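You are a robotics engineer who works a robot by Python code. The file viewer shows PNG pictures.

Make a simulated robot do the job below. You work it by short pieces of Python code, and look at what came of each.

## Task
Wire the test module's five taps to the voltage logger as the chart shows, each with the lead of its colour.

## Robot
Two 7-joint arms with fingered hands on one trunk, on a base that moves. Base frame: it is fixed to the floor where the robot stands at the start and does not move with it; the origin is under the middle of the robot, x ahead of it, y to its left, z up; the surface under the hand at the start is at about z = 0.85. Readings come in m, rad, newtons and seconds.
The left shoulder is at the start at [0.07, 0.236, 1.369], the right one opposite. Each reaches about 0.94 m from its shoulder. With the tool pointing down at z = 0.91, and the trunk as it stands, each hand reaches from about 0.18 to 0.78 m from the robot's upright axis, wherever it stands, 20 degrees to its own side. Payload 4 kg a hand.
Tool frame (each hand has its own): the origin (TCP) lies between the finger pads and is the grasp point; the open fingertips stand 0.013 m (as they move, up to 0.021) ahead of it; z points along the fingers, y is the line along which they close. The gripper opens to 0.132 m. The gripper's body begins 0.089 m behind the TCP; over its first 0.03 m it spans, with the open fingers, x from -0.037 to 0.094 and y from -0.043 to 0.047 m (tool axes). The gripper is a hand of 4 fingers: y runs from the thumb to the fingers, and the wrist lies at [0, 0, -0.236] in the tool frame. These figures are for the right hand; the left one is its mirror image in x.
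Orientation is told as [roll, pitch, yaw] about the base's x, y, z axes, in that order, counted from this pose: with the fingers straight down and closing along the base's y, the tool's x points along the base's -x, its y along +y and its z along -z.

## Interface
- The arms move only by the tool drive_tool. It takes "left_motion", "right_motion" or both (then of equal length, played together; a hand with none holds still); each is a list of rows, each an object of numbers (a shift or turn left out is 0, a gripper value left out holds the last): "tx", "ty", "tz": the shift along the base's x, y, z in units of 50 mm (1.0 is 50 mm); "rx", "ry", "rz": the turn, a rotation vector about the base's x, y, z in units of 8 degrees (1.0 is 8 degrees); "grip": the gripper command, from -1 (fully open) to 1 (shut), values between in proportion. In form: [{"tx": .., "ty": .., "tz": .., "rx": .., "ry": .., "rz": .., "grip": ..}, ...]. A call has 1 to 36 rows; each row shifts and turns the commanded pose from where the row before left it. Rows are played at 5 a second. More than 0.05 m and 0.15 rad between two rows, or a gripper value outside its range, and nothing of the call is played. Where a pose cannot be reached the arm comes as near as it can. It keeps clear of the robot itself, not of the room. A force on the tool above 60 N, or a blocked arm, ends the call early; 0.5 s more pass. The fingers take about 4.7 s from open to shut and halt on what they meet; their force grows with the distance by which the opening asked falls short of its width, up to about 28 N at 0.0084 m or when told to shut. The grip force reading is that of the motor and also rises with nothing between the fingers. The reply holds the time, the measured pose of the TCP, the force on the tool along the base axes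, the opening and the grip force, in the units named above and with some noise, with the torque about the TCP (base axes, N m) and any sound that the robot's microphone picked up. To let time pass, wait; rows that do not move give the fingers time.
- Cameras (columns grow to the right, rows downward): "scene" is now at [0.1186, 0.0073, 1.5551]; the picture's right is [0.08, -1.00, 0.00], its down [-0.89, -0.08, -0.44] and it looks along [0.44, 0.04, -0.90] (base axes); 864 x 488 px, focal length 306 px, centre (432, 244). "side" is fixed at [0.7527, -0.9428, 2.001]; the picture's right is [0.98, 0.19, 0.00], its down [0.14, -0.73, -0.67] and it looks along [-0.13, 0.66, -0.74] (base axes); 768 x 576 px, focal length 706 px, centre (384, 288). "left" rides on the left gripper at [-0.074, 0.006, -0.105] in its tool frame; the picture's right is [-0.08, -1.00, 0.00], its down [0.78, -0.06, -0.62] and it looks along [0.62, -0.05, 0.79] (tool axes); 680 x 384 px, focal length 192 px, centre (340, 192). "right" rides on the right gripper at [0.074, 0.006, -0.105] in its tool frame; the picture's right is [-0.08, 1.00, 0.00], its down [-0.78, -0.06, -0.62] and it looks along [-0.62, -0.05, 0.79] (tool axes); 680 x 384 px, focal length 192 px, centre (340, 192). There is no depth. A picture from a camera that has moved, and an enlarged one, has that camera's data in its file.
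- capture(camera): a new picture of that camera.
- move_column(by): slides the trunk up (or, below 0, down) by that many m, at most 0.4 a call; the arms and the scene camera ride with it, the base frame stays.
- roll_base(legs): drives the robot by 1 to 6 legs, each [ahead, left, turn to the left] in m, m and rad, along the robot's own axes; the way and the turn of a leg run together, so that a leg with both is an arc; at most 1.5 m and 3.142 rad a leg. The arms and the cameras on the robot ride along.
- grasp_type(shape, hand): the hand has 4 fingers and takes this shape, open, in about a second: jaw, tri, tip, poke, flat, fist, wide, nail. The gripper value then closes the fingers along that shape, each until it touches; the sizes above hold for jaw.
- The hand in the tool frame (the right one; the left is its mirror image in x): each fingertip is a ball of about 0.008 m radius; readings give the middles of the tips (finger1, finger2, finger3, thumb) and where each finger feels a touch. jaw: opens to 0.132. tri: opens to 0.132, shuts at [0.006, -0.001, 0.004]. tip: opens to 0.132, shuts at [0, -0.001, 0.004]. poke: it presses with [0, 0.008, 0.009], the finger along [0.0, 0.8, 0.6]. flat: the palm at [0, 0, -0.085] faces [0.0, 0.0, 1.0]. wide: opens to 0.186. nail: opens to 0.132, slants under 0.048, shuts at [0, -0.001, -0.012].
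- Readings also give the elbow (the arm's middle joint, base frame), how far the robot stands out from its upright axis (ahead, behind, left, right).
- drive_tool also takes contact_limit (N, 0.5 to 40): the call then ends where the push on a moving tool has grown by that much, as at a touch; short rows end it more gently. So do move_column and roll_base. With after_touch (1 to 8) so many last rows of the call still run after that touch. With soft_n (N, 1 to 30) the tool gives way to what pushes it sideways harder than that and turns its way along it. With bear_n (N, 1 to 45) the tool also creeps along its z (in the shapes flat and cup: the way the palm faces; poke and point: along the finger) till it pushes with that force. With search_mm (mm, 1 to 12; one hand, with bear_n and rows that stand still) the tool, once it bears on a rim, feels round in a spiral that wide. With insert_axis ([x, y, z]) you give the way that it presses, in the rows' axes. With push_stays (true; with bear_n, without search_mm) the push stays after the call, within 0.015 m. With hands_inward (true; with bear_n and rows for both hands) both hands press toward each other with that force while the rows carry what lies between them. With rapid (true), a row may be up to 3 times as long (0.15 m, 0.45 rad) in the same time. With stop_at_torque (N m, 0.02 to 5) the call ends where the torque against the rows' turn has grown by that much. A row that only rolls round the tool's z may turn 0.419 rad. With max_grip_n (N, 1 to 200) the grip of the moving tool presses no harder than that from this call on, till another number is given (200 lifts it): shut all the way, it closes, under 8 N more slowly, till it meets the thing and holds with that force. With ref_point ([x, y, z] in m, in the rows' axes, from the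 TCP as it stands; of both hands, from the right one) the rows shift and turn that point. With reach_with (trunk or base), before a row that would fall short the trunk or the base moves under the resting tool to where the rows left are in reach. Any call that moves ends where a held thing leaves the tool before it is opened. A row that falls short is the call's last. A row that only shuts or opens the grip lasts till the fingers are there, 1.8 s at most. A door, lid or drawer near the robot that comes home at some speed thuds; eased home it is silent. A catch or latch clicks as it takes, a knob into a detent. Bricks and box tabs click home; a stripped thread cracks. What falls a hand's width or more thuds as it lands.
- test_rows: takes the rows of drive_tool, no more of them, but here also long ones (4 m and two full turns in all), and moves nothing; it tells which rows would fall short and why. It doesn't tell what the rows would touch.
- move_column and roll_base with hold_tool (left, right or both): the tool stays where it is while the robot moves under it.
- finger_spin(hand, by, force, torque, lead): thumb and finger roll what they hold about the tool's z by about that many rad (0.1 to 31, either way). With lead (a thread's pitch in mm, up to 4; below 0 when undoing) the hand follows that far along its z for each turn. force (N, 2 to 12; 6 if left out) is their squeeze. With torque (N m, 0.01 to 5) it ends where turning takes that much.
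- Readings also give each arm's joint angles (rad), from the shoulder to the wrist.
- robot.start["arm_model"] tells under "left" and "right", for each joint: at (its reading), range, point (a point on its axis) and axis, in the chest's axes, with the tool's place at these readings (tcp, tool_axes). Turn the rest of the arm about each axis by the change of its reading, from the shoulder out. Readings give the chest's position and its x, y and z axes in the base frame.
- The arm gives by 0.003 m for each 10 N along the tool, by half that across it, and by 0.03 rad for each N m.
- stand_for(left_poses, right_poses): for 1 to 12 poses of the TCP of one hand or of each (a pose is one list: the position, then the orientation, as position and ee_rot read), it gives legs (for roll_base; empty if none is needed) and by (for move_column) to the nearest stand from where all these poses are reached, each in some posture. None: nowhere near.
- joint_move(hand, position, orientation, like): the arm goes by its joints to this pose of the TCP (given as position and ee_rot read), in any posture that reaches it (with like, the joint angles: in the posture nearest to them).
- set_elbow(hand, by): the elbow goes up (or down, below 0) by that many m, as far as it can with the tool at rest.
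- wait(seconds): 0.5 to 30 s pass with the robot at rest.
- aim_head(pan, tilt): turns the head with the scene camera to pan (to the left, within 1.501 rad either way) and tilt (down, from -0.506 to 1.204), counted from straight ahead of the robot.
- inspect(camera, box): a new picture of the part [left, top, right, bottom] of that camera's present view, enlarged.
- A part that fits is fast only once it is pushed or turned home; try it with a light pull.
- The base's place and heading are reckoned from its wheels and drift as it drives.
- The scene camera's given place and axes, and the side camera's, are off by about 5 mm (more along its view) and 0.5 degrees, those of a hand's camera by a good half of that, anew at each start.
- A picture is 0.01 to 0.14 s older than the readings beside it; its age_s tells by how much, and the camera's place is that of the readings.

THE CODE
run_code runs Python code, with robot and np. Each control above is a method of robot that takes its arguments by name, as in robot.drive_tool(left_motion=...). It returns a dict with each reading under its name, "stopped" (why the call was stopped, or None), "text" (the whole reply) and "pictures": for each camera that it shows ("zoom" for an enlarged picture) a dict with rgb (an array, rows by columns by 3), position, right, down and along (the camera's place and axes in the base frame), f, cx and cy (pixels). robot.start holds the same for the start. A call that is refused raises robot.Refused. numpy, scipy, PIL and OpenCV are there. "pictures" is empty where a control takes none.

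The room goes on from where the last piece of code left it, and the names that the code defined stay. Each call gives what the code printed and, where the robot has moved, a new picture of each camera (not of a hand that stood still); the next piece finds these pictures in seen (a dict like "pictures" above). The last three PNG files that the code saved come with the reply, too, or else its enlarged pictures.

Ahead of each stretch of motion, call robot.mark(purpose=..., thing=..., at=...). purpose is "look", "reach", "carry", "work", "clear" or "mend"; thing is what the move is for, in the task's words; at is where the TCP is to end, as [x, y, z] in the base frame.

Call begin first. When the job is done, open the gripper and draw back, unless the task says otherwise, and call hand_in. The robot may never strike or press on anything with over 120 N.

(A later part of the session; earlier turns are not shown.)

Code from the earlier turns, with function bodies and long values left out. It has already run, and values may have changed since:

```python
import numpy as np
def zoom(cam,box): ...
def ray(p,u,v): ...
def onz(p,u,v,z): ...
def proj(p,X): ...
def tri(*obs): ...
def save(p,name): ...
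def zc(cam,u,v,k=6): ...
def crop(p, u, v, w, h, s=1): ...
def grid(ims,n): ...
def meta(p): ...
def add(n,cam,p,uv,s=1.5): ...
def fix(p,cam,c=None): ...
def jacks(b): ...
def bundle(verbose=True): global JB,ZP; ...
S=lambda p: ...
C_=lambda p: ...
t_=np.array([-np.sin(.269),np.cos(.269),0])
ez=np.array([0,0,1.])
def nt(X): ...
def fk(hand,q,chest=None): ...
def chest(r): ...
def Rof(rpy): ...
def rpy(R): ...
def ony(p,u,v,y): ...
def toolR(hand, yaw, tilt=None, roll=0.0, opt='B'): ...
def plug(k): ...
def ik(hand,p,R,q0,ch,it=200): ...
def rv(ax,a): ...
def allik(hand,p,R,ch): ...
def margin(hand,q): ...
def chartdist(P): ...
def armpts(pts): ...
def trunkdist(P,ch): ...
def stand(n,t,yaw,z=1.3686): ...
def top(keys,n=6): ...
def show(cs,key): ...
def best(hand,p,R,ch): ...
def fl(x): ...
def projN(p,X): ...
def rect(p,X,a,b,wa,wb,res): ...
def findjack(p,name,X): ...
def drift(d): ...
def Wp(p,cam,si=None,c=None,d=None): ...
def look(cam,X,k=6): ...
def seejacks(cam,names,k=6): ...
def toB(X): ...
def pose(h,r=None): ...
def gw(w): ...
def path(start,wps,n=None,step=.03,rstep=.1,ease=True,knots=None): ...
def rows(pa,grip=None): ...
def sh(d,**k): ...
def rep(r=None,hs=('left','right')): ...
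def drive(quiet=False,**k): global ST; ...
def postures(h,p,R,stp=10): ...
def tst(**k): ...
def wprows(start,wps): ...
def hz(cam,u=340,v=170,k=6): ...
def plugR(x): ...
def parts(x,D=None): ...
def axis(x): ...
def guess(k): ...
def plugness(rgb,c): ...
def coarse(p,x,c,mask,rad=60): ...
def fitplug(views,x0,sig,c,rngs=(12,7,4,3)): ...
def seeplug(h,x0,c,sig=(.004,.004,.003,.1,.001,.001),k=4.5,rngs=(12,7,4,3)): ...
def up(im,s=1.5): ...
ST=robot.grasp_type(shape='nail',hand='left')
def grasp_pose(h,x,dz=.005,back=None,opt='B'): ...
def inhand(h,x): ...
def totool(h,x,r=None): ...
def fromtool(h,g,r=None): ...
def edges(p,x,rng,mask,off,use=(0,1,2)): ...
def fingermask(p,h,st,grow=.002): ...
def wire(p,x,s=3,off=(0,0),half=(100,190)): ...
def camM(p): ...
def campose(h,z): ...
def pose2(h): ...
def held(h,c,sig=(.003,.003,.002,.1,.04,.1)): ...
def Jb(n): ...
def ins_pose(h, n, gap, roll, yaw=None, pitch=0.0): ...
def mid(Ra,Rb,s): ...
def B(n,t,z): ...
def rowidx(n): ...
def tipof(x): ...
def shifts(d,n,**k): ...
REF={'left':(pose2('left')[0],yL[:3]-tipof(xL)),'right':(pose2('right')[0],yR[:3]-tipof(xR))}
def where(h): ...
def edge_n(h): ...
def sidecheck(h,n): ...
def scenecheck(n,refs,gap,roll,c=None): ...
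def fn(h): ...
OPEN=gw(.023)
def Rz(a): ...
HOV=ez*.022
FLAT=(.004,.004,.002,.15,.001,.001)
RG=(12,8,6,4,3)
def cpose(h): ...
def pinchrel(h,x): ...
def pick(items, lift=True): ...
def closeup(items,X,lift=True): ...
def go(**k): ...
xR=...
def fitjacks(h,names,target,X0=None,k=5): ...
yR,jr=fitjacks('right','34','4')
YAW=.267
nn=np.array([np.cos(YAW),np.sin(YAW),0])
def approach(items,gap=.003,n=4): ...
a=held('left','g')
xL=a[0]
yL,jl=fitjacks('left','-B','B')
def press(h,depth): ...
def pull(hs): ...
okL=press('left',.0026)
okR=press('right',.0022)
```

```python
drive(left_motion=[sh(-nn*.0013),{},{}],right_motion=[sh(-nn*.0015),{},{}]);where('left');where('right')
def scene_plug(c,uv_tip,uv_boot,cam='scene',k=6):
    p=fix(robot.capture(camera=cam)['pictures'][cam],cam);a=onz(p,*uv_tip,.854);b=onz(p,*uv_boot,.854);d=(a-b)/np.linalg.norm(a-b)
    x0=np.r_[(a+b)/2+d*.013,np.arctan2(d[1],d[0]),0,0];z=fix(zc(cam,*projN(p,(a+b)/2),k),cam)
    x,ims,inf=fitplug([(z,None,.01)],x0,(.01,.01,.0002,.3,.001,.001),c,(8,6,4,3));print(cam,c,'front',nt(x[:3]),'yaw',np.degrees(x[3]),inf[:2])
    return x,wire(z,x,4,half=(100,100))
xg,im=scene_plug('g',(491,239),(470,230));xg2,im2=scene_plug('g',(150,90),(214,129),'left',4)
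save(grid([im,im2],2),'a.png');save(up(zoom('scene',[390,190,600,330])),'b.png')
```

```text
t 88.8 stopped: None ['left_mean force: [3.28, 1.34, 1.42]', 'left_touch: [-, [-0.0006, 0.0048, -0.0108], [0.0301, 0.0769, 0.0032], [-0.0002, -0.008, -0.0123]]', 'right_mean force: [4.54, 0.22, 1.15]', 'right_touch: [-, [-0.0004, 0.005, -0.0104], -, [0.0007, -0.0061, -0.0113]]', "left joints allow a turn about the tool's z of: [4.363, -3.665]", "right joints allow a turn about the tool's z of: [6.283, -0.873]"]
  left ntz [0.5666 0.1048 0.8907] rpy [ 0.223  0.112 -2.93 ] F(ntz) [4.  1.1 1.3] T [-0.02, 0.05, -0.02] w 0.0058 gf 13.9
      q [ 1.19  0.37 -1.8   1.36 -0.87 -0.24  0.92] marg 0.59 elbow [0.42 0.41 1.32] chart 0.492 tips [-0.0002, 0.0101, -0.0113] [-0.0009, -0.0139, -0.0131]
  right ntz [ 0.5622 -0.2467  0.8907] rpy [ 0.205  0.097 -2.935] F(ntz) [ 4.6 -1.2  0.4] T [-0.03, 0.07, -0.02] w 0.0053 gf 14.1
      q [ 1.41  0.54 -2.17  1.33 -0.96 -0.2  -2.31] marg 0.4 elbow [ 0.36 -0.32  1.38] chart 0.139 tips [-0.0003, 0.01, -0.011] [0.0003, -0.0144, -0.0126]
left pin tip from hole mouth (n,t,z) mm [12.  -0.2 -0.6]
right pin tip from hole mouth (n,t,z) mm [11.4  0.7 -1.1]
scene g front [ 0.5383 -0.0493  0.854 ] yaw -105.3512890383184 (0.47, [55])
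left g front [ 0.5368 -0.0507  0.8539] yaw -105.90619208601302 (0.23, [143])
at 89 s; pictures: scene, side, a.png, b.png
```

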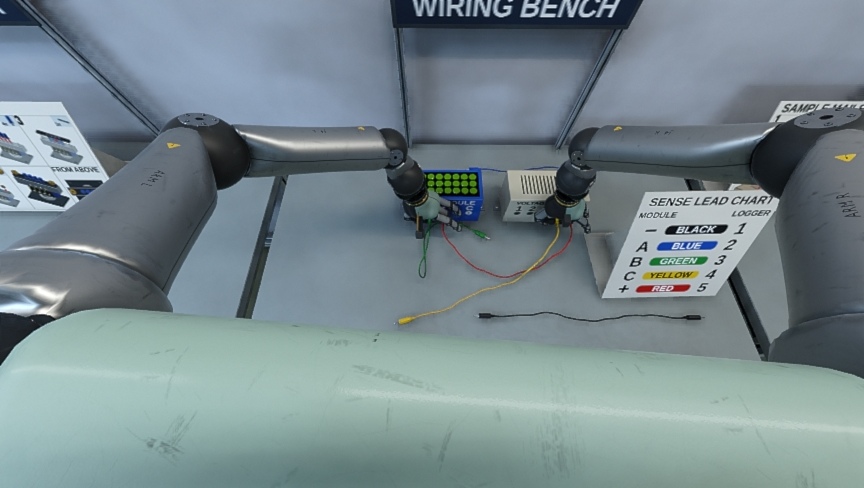

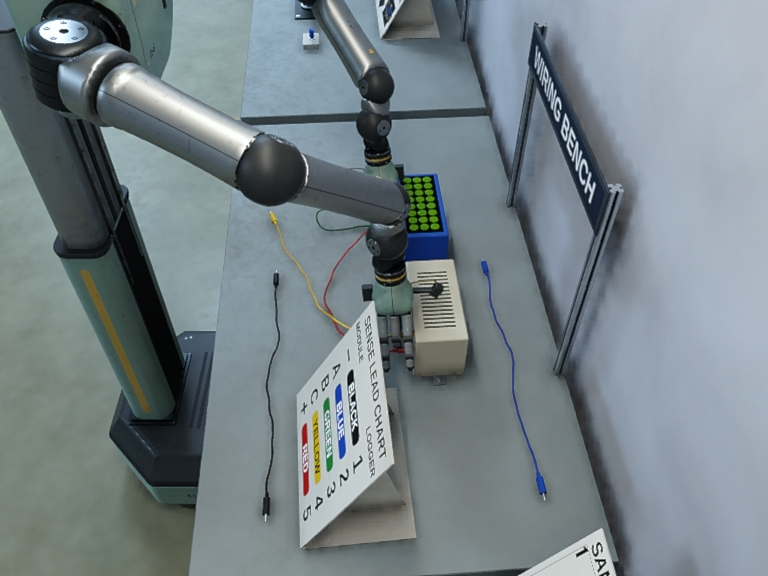

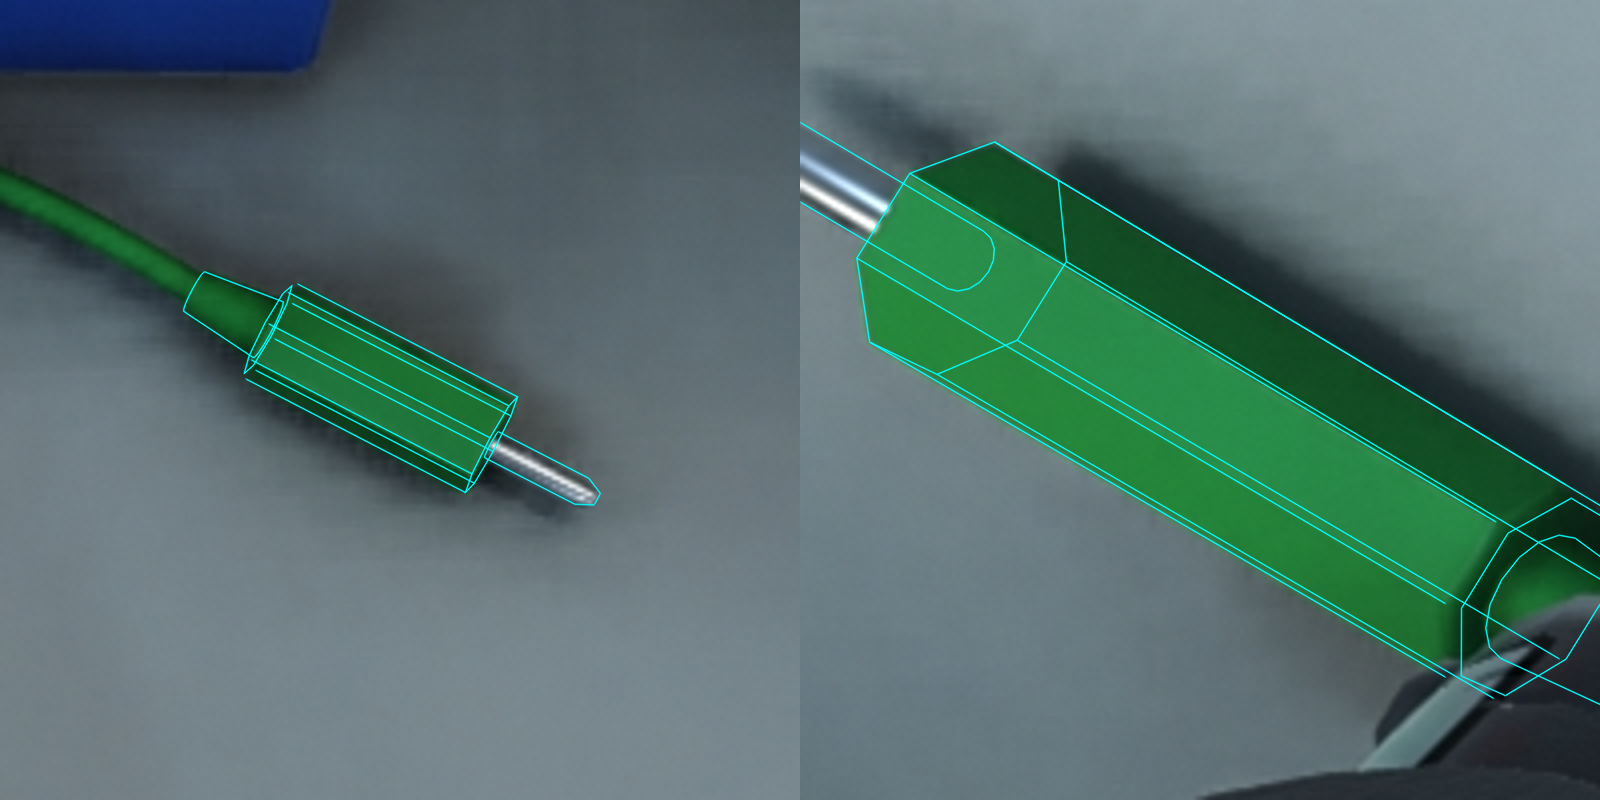

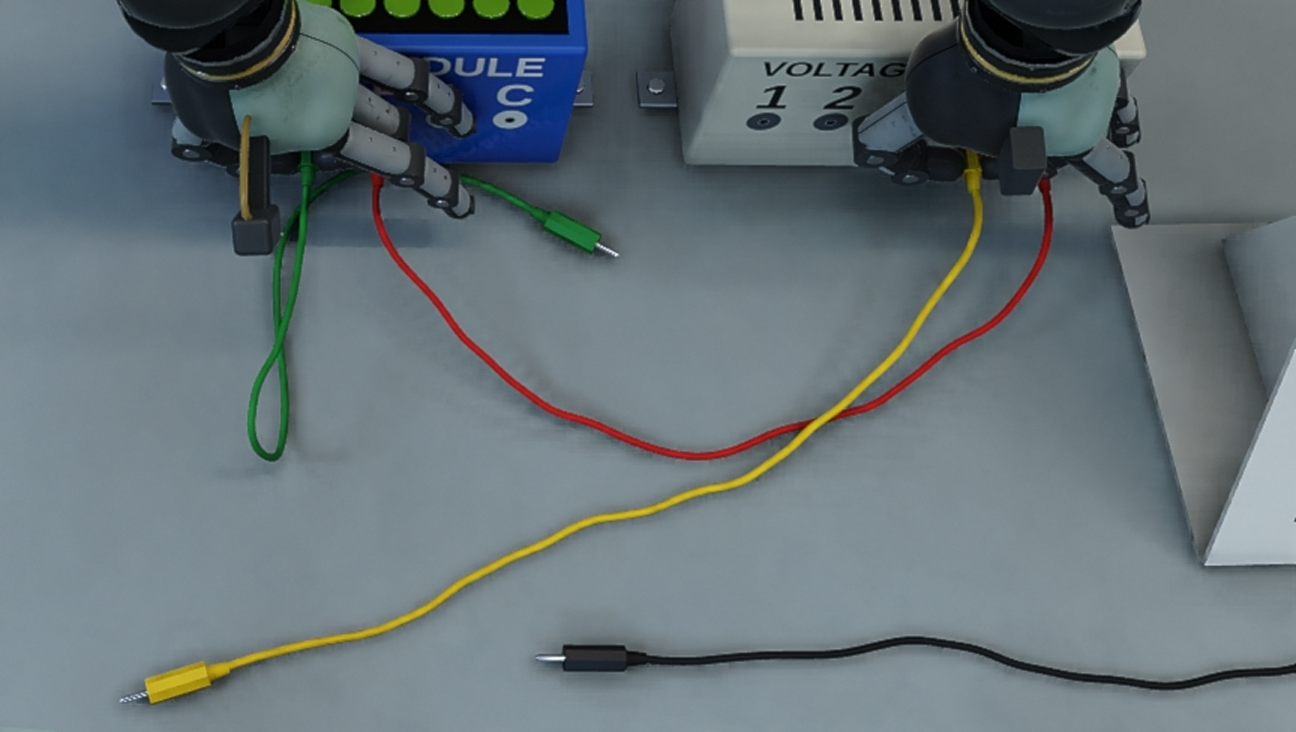

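```python
def release(hs,thing,at):
    robot.mark(purpose='clear',thing=thing,at=fl(at))
    drive(**{h+'_motion':[sh(nn*.002),{'grip':OPEN},{}] for h in hs})
    return all(ST[h+'_gripper_width']>.018 for h in hs)
if release(['left','right'],'green and yellow plugs',B(.515,-.2,.95)):
    sl,sr=pose2('left'),pose2('right')
    ml=rows(path(sl,[(sl[0]-sl[1][:,2]*.022-nn*.003,sl[1]),(B(.53,.14,.97),sl[1])],n=7,knots=[0,.3,1]))
    mr=rows(path(sr,[(sr[0]-sr[1][:,2]*.022-nn*.003,sr[1]),(B(.51,-.195,.95),sr[1])],n=7,knots=[0,.3,1]),[OPEN]*3+[gw(.075)]*4)
    drive(left_motion=ml,right_motion=mr)
save(up(zoom('scene',[390,190,600,330])),'b.png');save(zoom('side',[310,190,450,380]),'a.png')
```

```text
t 91.0 stopped: None ['left_mean force: [-0.52, 0.63, 1.31]', 'left_touch: [-, [-0.0001, 0.0323, -0.0063], -, -]', 'right_mean force: [-0.55, 0.65, 1.11]', 'right_touch: [-, [0.0009, 0.0331, -0.0071], -, -]', "left joints allow a turn about the tool's z of: [4.363, -3.665]", "right joints allow a turn about the tool's z of: [6.283, -0.873]"]
  left ntz [0.566  0.1035 0.8911] rpy [ 0.225  0.112 -2.932] F(ntz) [-1.8  0.7  1.8] T [0.0, -0.01, 0.0] w 0.0259 gf 0.0
      q [ 1.19  0.36 -1.8   1.36 -0.87 -0.23  0.92] marg 0.59 elbow [0.42 0.41 1.32] chart 0.493 tips [0.0004, 0.0207, -0.0098] [0.0001, -0.0218, -0.0128]
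  right ntz [ 0.5619 -0.2455  0.8897] rpy [ 0.204  0.093 -2.932] F(ntz) [-1.1  0.1  2.2] T [-0.09, -0.05, 0.04] w 0.0252 gf 0.1
      q [ 1.4   0.54 -2.17  1.32 -0.96 -0.19 -2.31] marg 0.4 elbow [ 0.36 -0.31  1.38] chart 0.139 tips [-0.0005, 0.0202, -0.0109] [-0.0006, -0.0214, -0.013]
t 93.1 stopped: None ["left joints allow a turn about the tool's z of: [4.363, -2.094]", "right joints allow a turn about the tool's z of: [5.236, -1.047]"]
  left ntz [0.529  0.1423 0.9703] rpy [ 0.223  0.112 -2.932] F(ntz) [0.3 0.1 0.9] T [-0.02, -0.03, -0.03] w 0.0231 gf 0.0
      q [ 1.28  0.57 -1.73  1.73 -1.03 -0.29  1.07] marg 0.44 elbow [0.41 0.47 1.36] chart 0.538 tips [0.0005, 0.0189, -0.0112] [0.0001, -0.0218, -0.0128]
  right ntz [ 0.5094 -0.1977  0.9507] rpy [ 0.204  0.093 -2.932] F(ntz) [ 0.8 -0.1 -0.2] T [0.0, 0.01, 0.01] w 0.0763 gf 0.0
      q [ 1.51  0.6  -2.12  1.68 -1.13 -0.29 -2.06] marg 0.34 elbow [ 0.36 -0.33  1.41] chart 0.201 tips [-0.0004, 0.046, 0.0043] [0.0006, -0.0467, 0.0039]
at 93 s; pictures: scene, right, left, side, b.png, a.png
```

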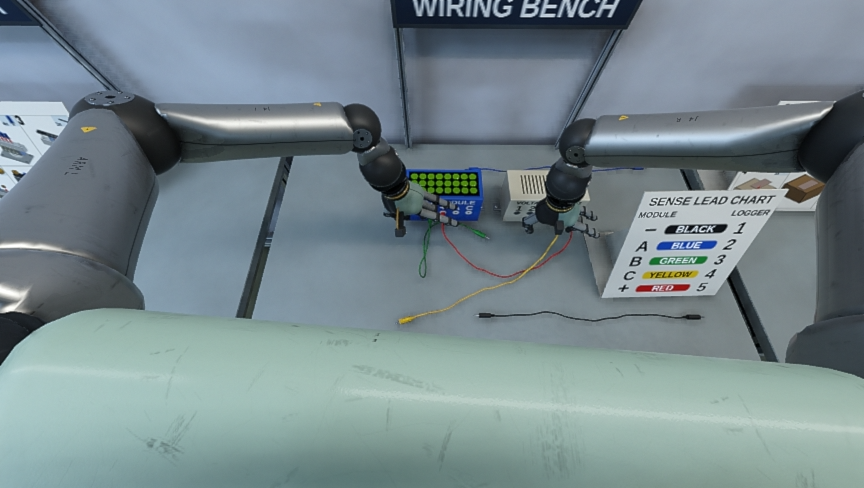

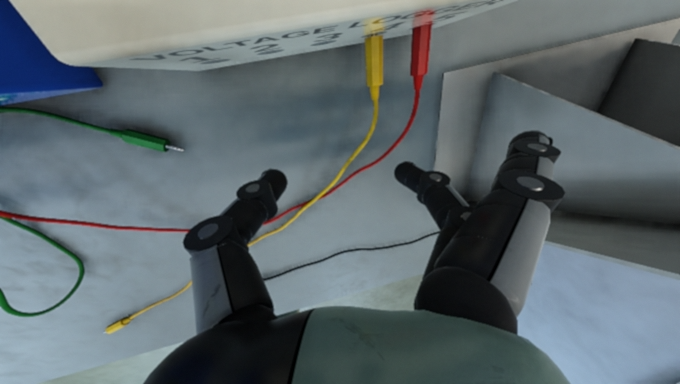

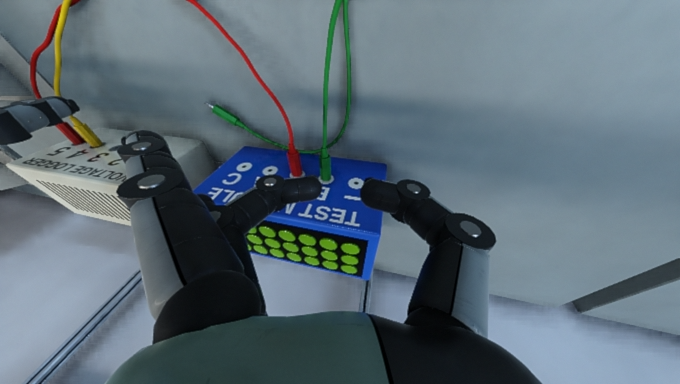

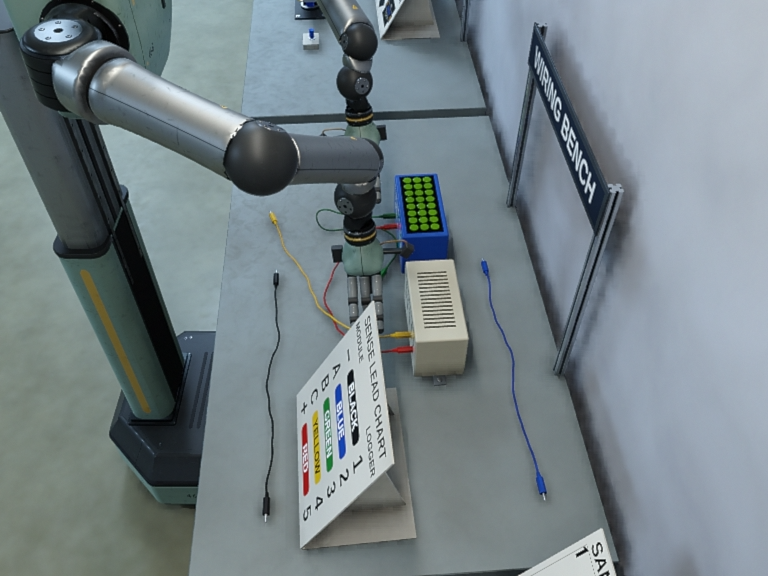

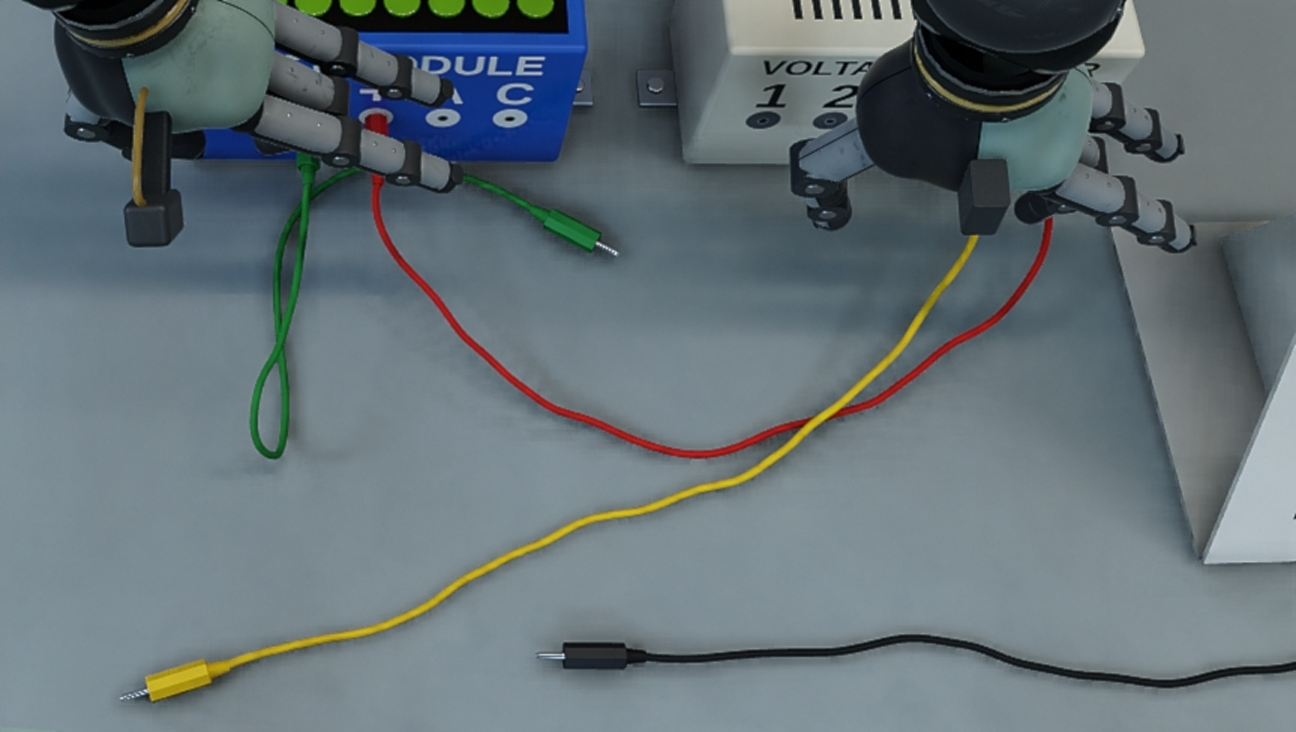

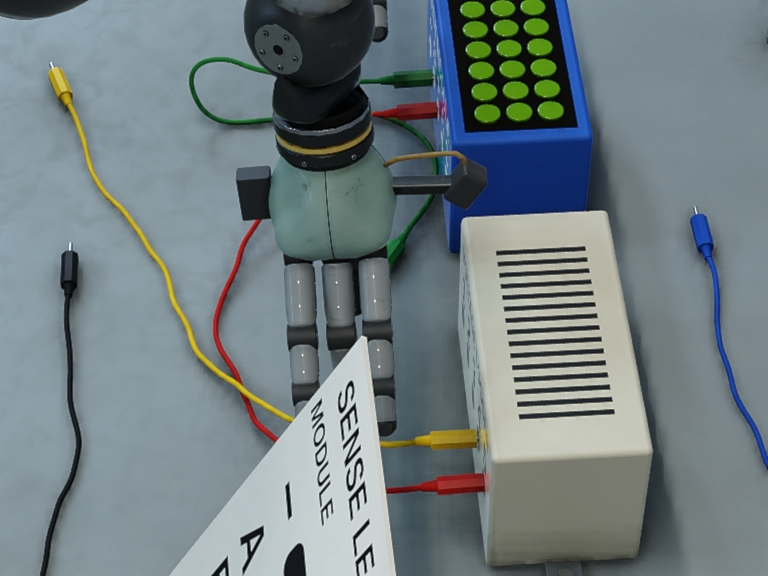

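```python
def mkR(): return toolR('right',np.radians(-95),tilt=0,roll=np.radians(3))
Rs=mkR();TH=np.array([0,-.047,.004]);xg=(xg+xg2)/2
def thumb_pose(x): 
    p=x[:3]+plugR(x)@np.array([-.020,.0195,0]);p[2]=.8612;return p-Rs@TH
ps=thumb_pose(xg);print(nt(ps))
xb=guess('bL');RbL=grasp_pose('left',xb)[1]
sl,sr=pose2('left'),pose2('right')
pl=path(sl,[(B(.56,.22,1.05),RbL)],n=19)
pr=path(sr,[(B(.505,-.06,.925),mid(sr[1],Rs,.8)),(ps+ez*.02,Rs)],n=19,knots=[0,.72,1])
robot.mark(purpose='reach',thing='green lead, logger end',at=fl(ps))
if go(left_motion=rows(pl),right_motion=rows(pr)):
    xR,_,z=seeplug('right',xg,'g',FLAT,3.5,RG);save(wire(z,xR,2,half=(200,190)),'a.png');print(nt(thumb_pose(xR)-cpose('right')[0]))
```

```text
[ 0.5208 -0.0266  0.8677]
t 97.5 stopped: None ["left joints allow a turn about the tool's z of: [2.967, -3.316]", "right joints allow a turn about the tool's z of: [3.491, -3.142]"]
  left ntz [0.5607 0.2185 1.0517] rpy [ 0.037 -0.068  1.943] F(ntz) [1.3 0.2 0. ] T [0.03, 0.01, 0.0] w 0.0231 gf 0.1
      q [ 1.69  0.42 -2.03  1.61 -1.23  0.11 -0.21] marg 0.24 elbow [0.44 0.43 1.48] chart 0.567 tips [0.0005, 0.0189, -0.0112] [0.0001, -0.0218, -0.0128]
  right ntz [ 0.5205 -0.0235  0.8865] rpy [ 0.052 -0.002  1.479] F(ntz) [-0.3 -0.6  0.6] T [0.03, -0.02, -0.01] w 0.0742 gf 0.1
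      q [ 1.17  0.32 -1.74  1.27 -1.19 -0.23 -0.35] marg 0.28 elbow [ 0.38 -0.24  1.31] chart 0.243 tips [-0.0004, 0.046, 0.0043] [0.0, -0.0478, 0.0039]
right front ntz [ 0.5374 -0.0486  0.8543] ypr deg [-105.7   -0.    -0. ] d mm [-0.1  1.4  0.4] (0.25, [115])
[ 0.     -0.0012 -0.0202]
at 98 s; pictures: scene, right, left, side, a.png
```

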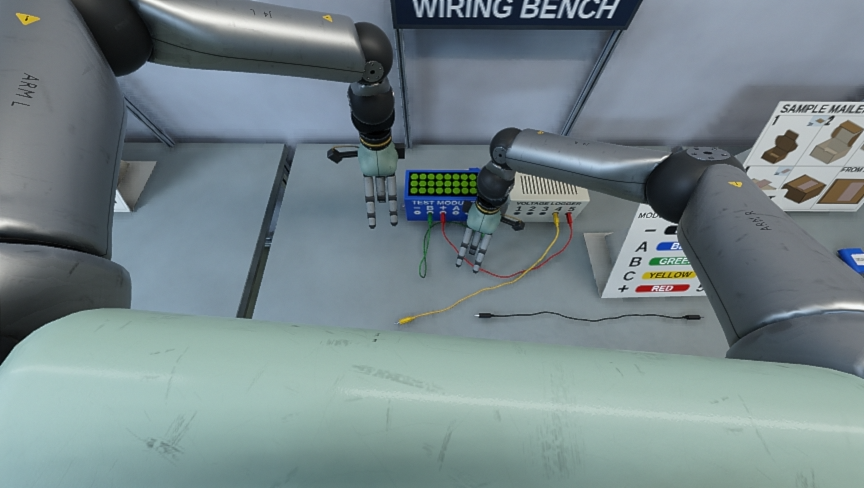

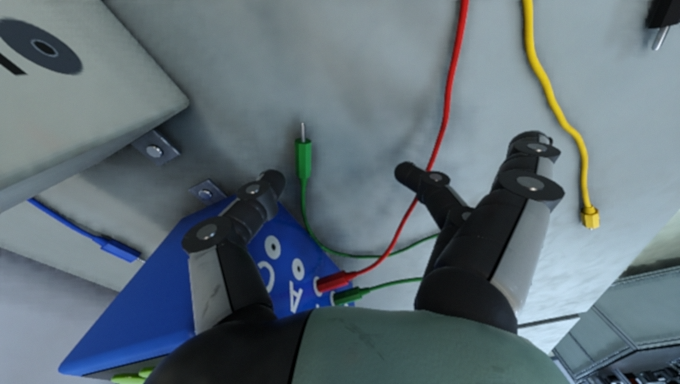

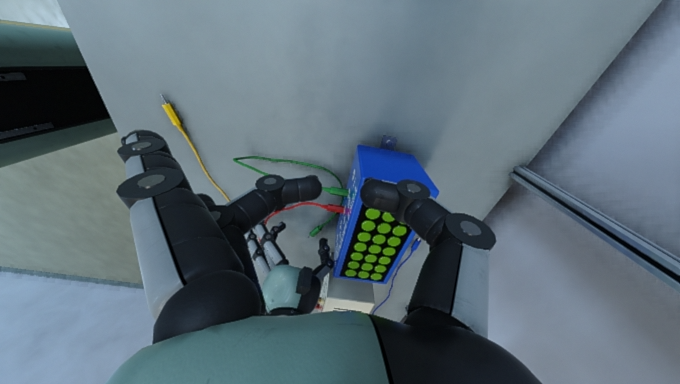

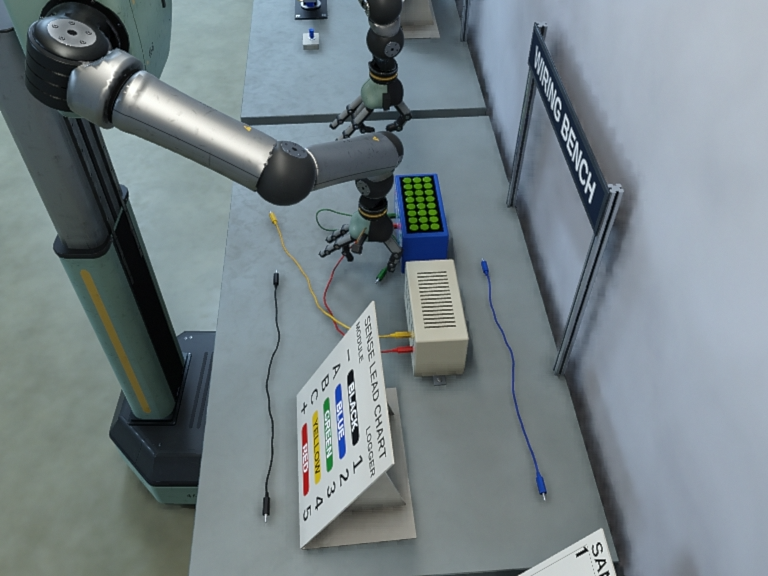

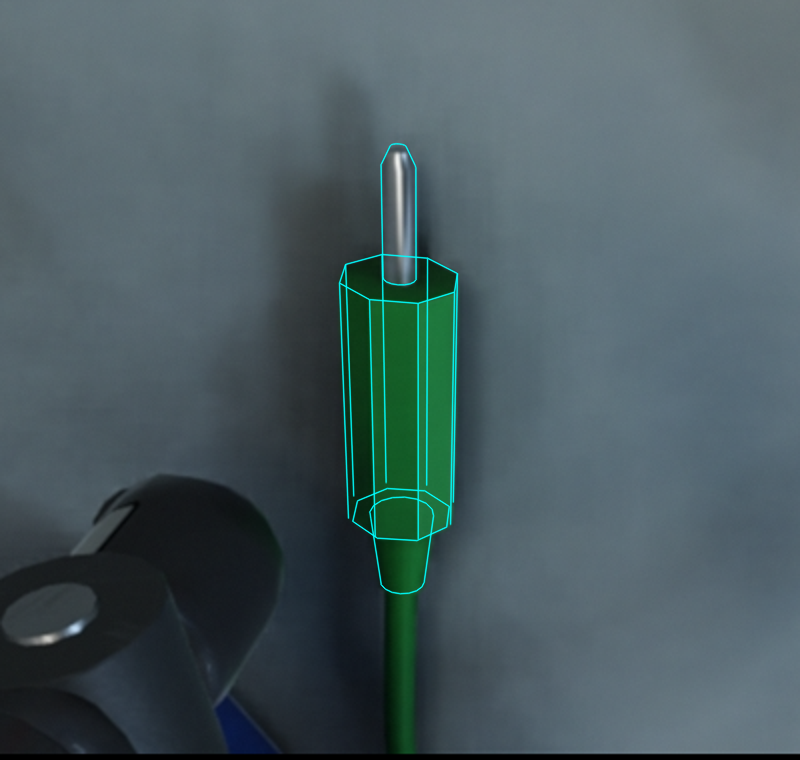

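```python
d=thumb_pose(xR)-cpose('right')[0];sw=B(-.97,.2,0)*.036
robot.mark(purpose='work',thing='green plug, drawn clear of the module for the pinch',at=fl(ps+sw))
drive(right_motion=shifts(d,4)+shifts(sw,7),contact_limit=6)
x0=xR.copy();x0[:3]+=sw*.8
xR,_,z=seeplug('right',x0,'g',(.004,.004,.002,.3,.001,.2),3.2,(25,15,12,8,6,4,3));save(wire(z,xR,2,half=(200,190)),'a.png')
```

```text
t 100.3 stopped: None ["right joints allow a turn about the tool's z of: [3.491, -3.142]"]
  right ntz [ 0.486  -0.0188  0.865 ] rpy [ 0.052 -0.002  1.479] F(ntz) [ 0.7 -0.2 -0.1] T [-0.02, 0.01, -0.01] w 0.0742 gf 0.1
      q [ 1.12  0.35 -1.75  1.36 -1.16 -0.3  -0.31] marg 0.31 elbow [ 0.37 -0.25  1.3 ] chart 0.235 tips [0.0001, 0.0449, 0.0053] [0.0, -0.0478, 0.0039]
right front ntz [ 0.5065 -0.0369  0.8551] ypr deg [-123.5   -0.    17.9] d mm [-3.   5.9  0.8] (0.29, [112])
at 100 s; pictures: scene, right, side, a.png
```

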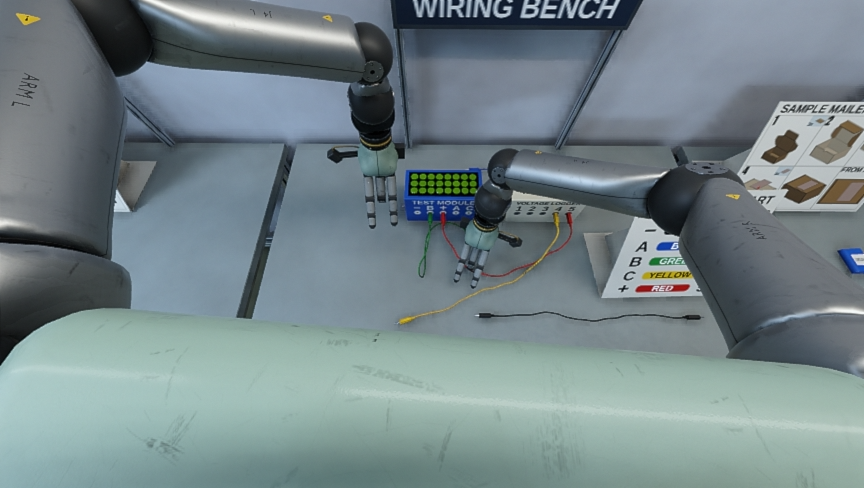

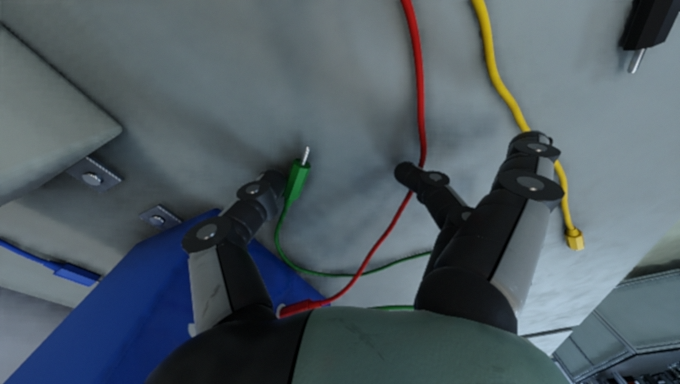

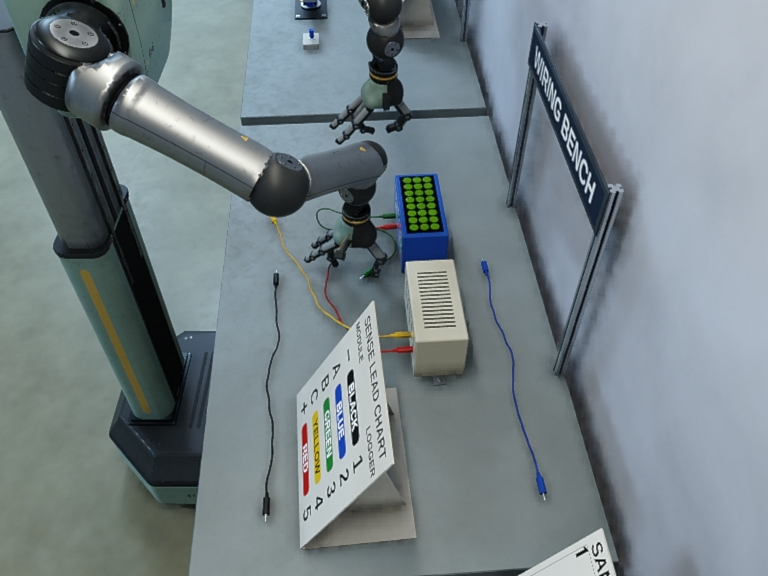

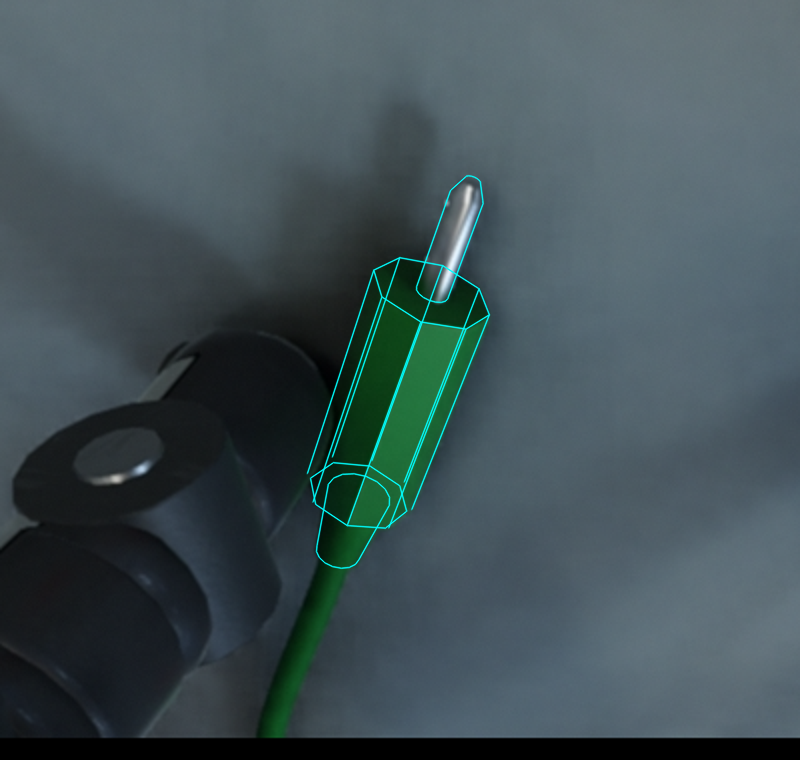

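```python
xR[5]=0;xR[2]=.854;tg=grasp_pose('right',xR);sr=pose2('right')
robot.mark(purpose='reach',thing='green lead, logger end',at=fl(tg[0]))
pr=path(sr,[(sr[0]+B(.008,-.004,.016),sr[1]),(tg[0]+HOV,tg[1])],n=13,knots=[0,.25,1])
if go(right_motion=rows(pr,[gw(.075)]*3+[OPEN]*10)):
    xR,_,z=seeplug('right',xR,'g',(.004,.004,.002,.3,.001,.2),3.5,(25,15,12,8,6,4,3));save(wire(z,xR,2,half=(200,190)),'a.png');print(nt(grasp_pose('right',xR)[0]))
save(up(zoom('side',[310,180,440,300])),'b.png')
```

```text
t 103.4 stopped: None ["right joints allow a turn about the tool's z of: [2.967, -3.665]"]
  right ntz [ 0.5217 -0.0174  0.8697] rpy [0.034 0.068 0.904] F(ntz) [ 0.6 -0.5  0.2] T [-0.01, 0.02, 0.01] w 0.0226 gf 0.1
      q [ 1.09  0.25 -1.64  1.13 -1.26 -0.3   0.14] marg 0.21 elbow [ 0.37 -0.21  1.29] chart 0.242 tips [0.0004, 0.0186, -0.0112] [0.0006, -0.022, -0.0125]
right front ntz [ 0.5077 -0.0389  0.8526] ypr deg [-123.4   -0.    -0.5] d mm [ 1.3 -2.  -1.4] (0.25, [133])
[ 0.5243 -0.0211  0.8473]
at 103 s; pictures: scene, right, side, a.png, b.png
```

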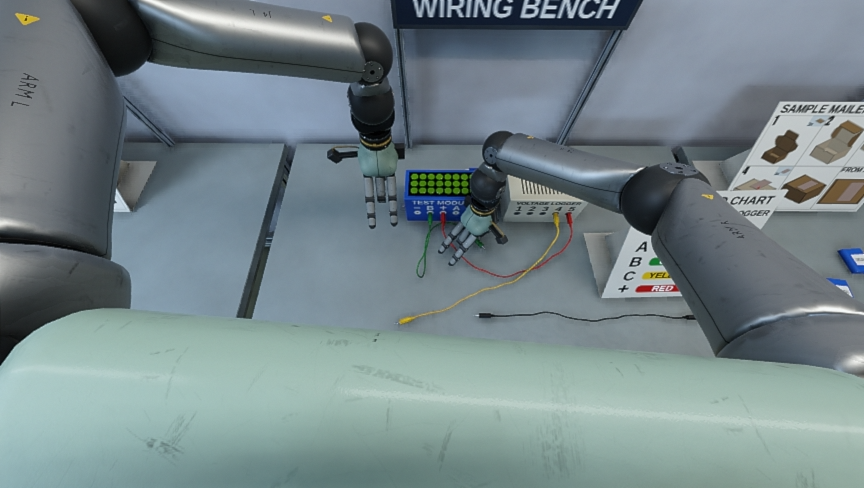

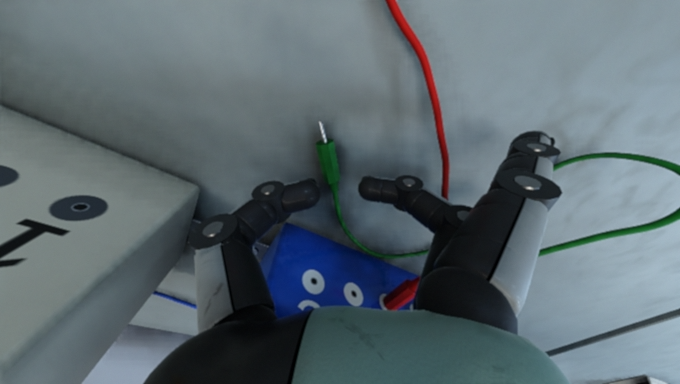

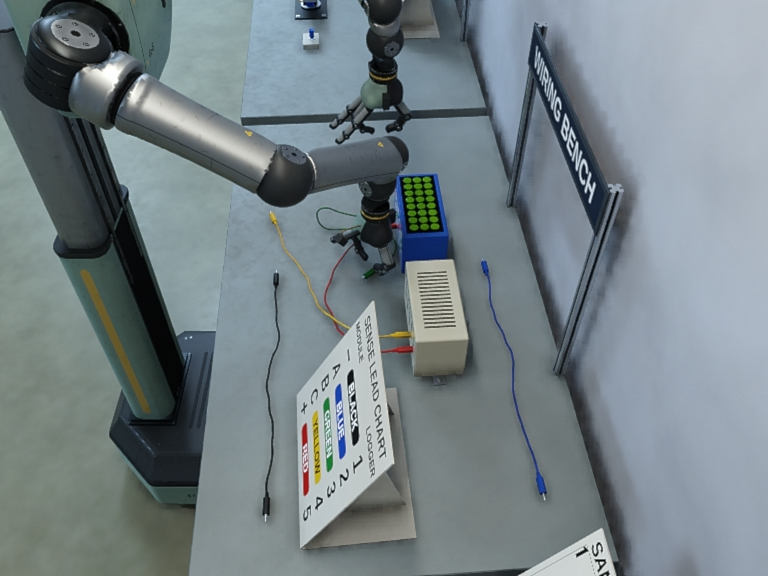

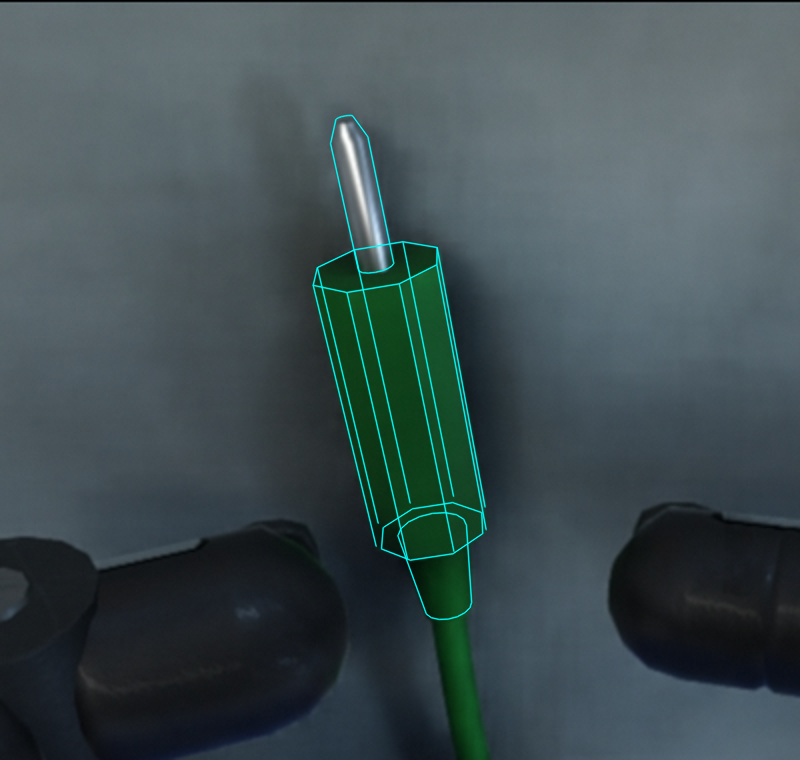

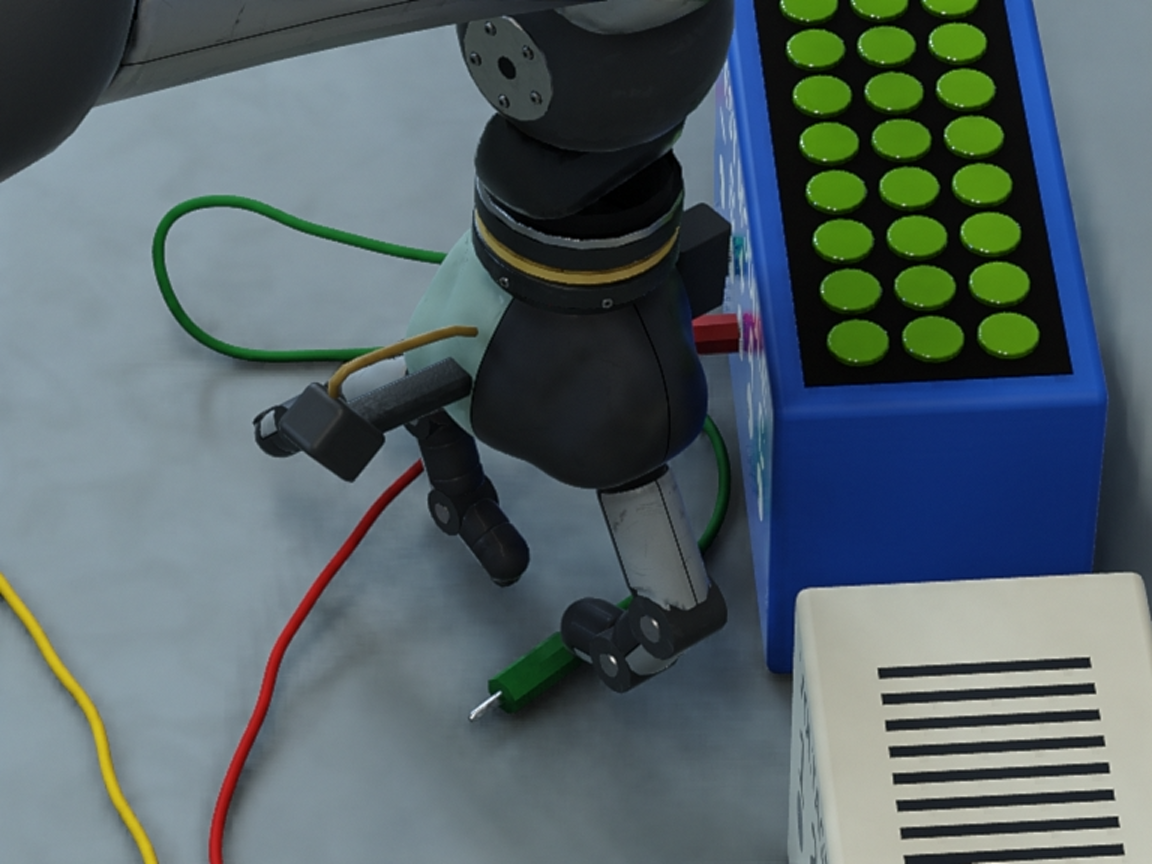

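```python
BACK=.0252;PSI=np.radians(6);xR[5]=0
NEXT=dict(purpose='carry',thing='green plug to logger jack 3',at=fl(Jb('3')-nn*.04))
X=pick({'right':(xR,'g','B')})
```

```text
t 105.3 stopped: None ["right joints allow a turn about the tool's z of: [5.585, -3.665]"]
  right ntz [ 0.5263 -0.0209  0.8492] rpy [0.036 0.07  0.888] F(ntz) [-0.1  0.2 -0.2] T [0.03, 0.02, 0.01] w 0.0226 gf 0.1
      q [ 1.06  0.22 -1.65  1.04 -1.21 -0.29  0.09] marg 0.25 elbow [ 0.37 -0.2   1.28] chart 0.24 tips [0.0004, 0.0186, -0.0112] [0.0006, -0.022, -0.0125]
t 106.4 stopped: None ['left_mean force: [-0.17, -0.1, -0.37]', 'right_mean force: [0.54, -0.79, 2.95]', 'right_touch: [-, -, -, [-0.0023, -0.0191, -0.0037]]', "right joints allow a turn about the tool's z of: [5.585, -3.665]"]
  right ntz [ 0.5262 -0.0212  0.8478] rpy [0.033 0.069 0.889] F(ntz) [ 0.6 -1.1  3.4] T [0.0, -0.07, -0.01] w 0.0229 gf 0.0
      q [ 1.06  0.22 -1.65  1.03 -1.21 -0.29  0.09] marg 0.26 elbow [ 0.37 -0.2   1.28] chart 0.24 tips [0.0004, 0.0186, -0.0112] [0.0004, -0.0207, -0.0128]
right front ntz [ 0.5072 -0.039   0.8543] ypr deg [-123.4   -0.    -0. ] d mm [-0.5 -0.1  1.7] (0.26, [170])
right pinch in plug mm [-26.    1.6   5.6]
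t 107.9 stopped: None ['right_touch: [[0.0231, 0.0952, 0.0016], [0.0001, 0.004, -0.0108], [-0.0231, 0.0974, -0.001], [-0.0005, -0.01, -0.0111]]', "right joints allow a turn about the tool's z of: [5.585, -3.665]"]
  right ntz [ 0.5262 -0.0208  0.8466] rpy [0.038 0.069 0.887] F(ntz) [-0.2 -0.3  2.8] T [0.12, 0.08, 0.02] w 0.0078 gf 7.9
      q [ 1.06  0.22 -1.65  1.02 -1.21 -0.28  0.08] marg 0.26 elbow [ 0.37 -0.2   1.28] chart 0.24 tips [0.0002, 0.0094, -0.0111] [-0.0007, -0.0145, -0.0132]
right front ntz [ 0.5081 -0.0387  0.8553] ypr deg [-125.    -0.8   -1.1] d mm [0.9 0.3 1. ] (0.24, [134])
right pinch in plug mm [-26.3   0.5   4.5]
right front ntz [ 0.5081 -0.0387  0.8553] ypr deg [-125.    -0.9   -1. ] d mm [-0.  0.  0.] (0.23, [133])
   in tool: front [ 0.0258 -0.0035 -0.0053] axis [ 0.9939 -0.0745  0.0807] pinch in plug mm [-26.3   0.6   4.4]
t 109.2 stopped: None ['right_touch: [-, [-0.0006, 0.0045, -0.0116], -, [0.0, -0.0082, -0.0123]]', "right joints allow a turn about the tool's z of: [3.142, -3.665]"]
  right ntz [ 0.5246 -0.0215  0.8687] rpy [0.036 0.07  0.889] F(ntz) [-0.9  0.5 -0.7] T [0.02, 0.0, 0.04] w 0.0074 gf 8.3
      q [ 1.09  0.25 -1.63  1.11 -1.26 -0.3   0.13] marg 0.21 elbow [ 0.37 -0.21  1.29] chart 0.24 tips [0.0002, 0.0094, -0.0111] [-0.0007, -0.0145, -0.0132]
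right front ntz [ 0.5068 -0.0408  0.8749] ypr deg [-125.1   -0.3   -0.7] d mm [ 0.4  0.2 -1. ] (0.25, [131])
   in tool: front [ 0.0253 -0.0036 -0.0043] axis [ 0.9947 -0.0728  0.0727] pinch in plug mm [-25.8   0.4   5.7]
at 109 s; pictures: scene, right, side, a.png
```

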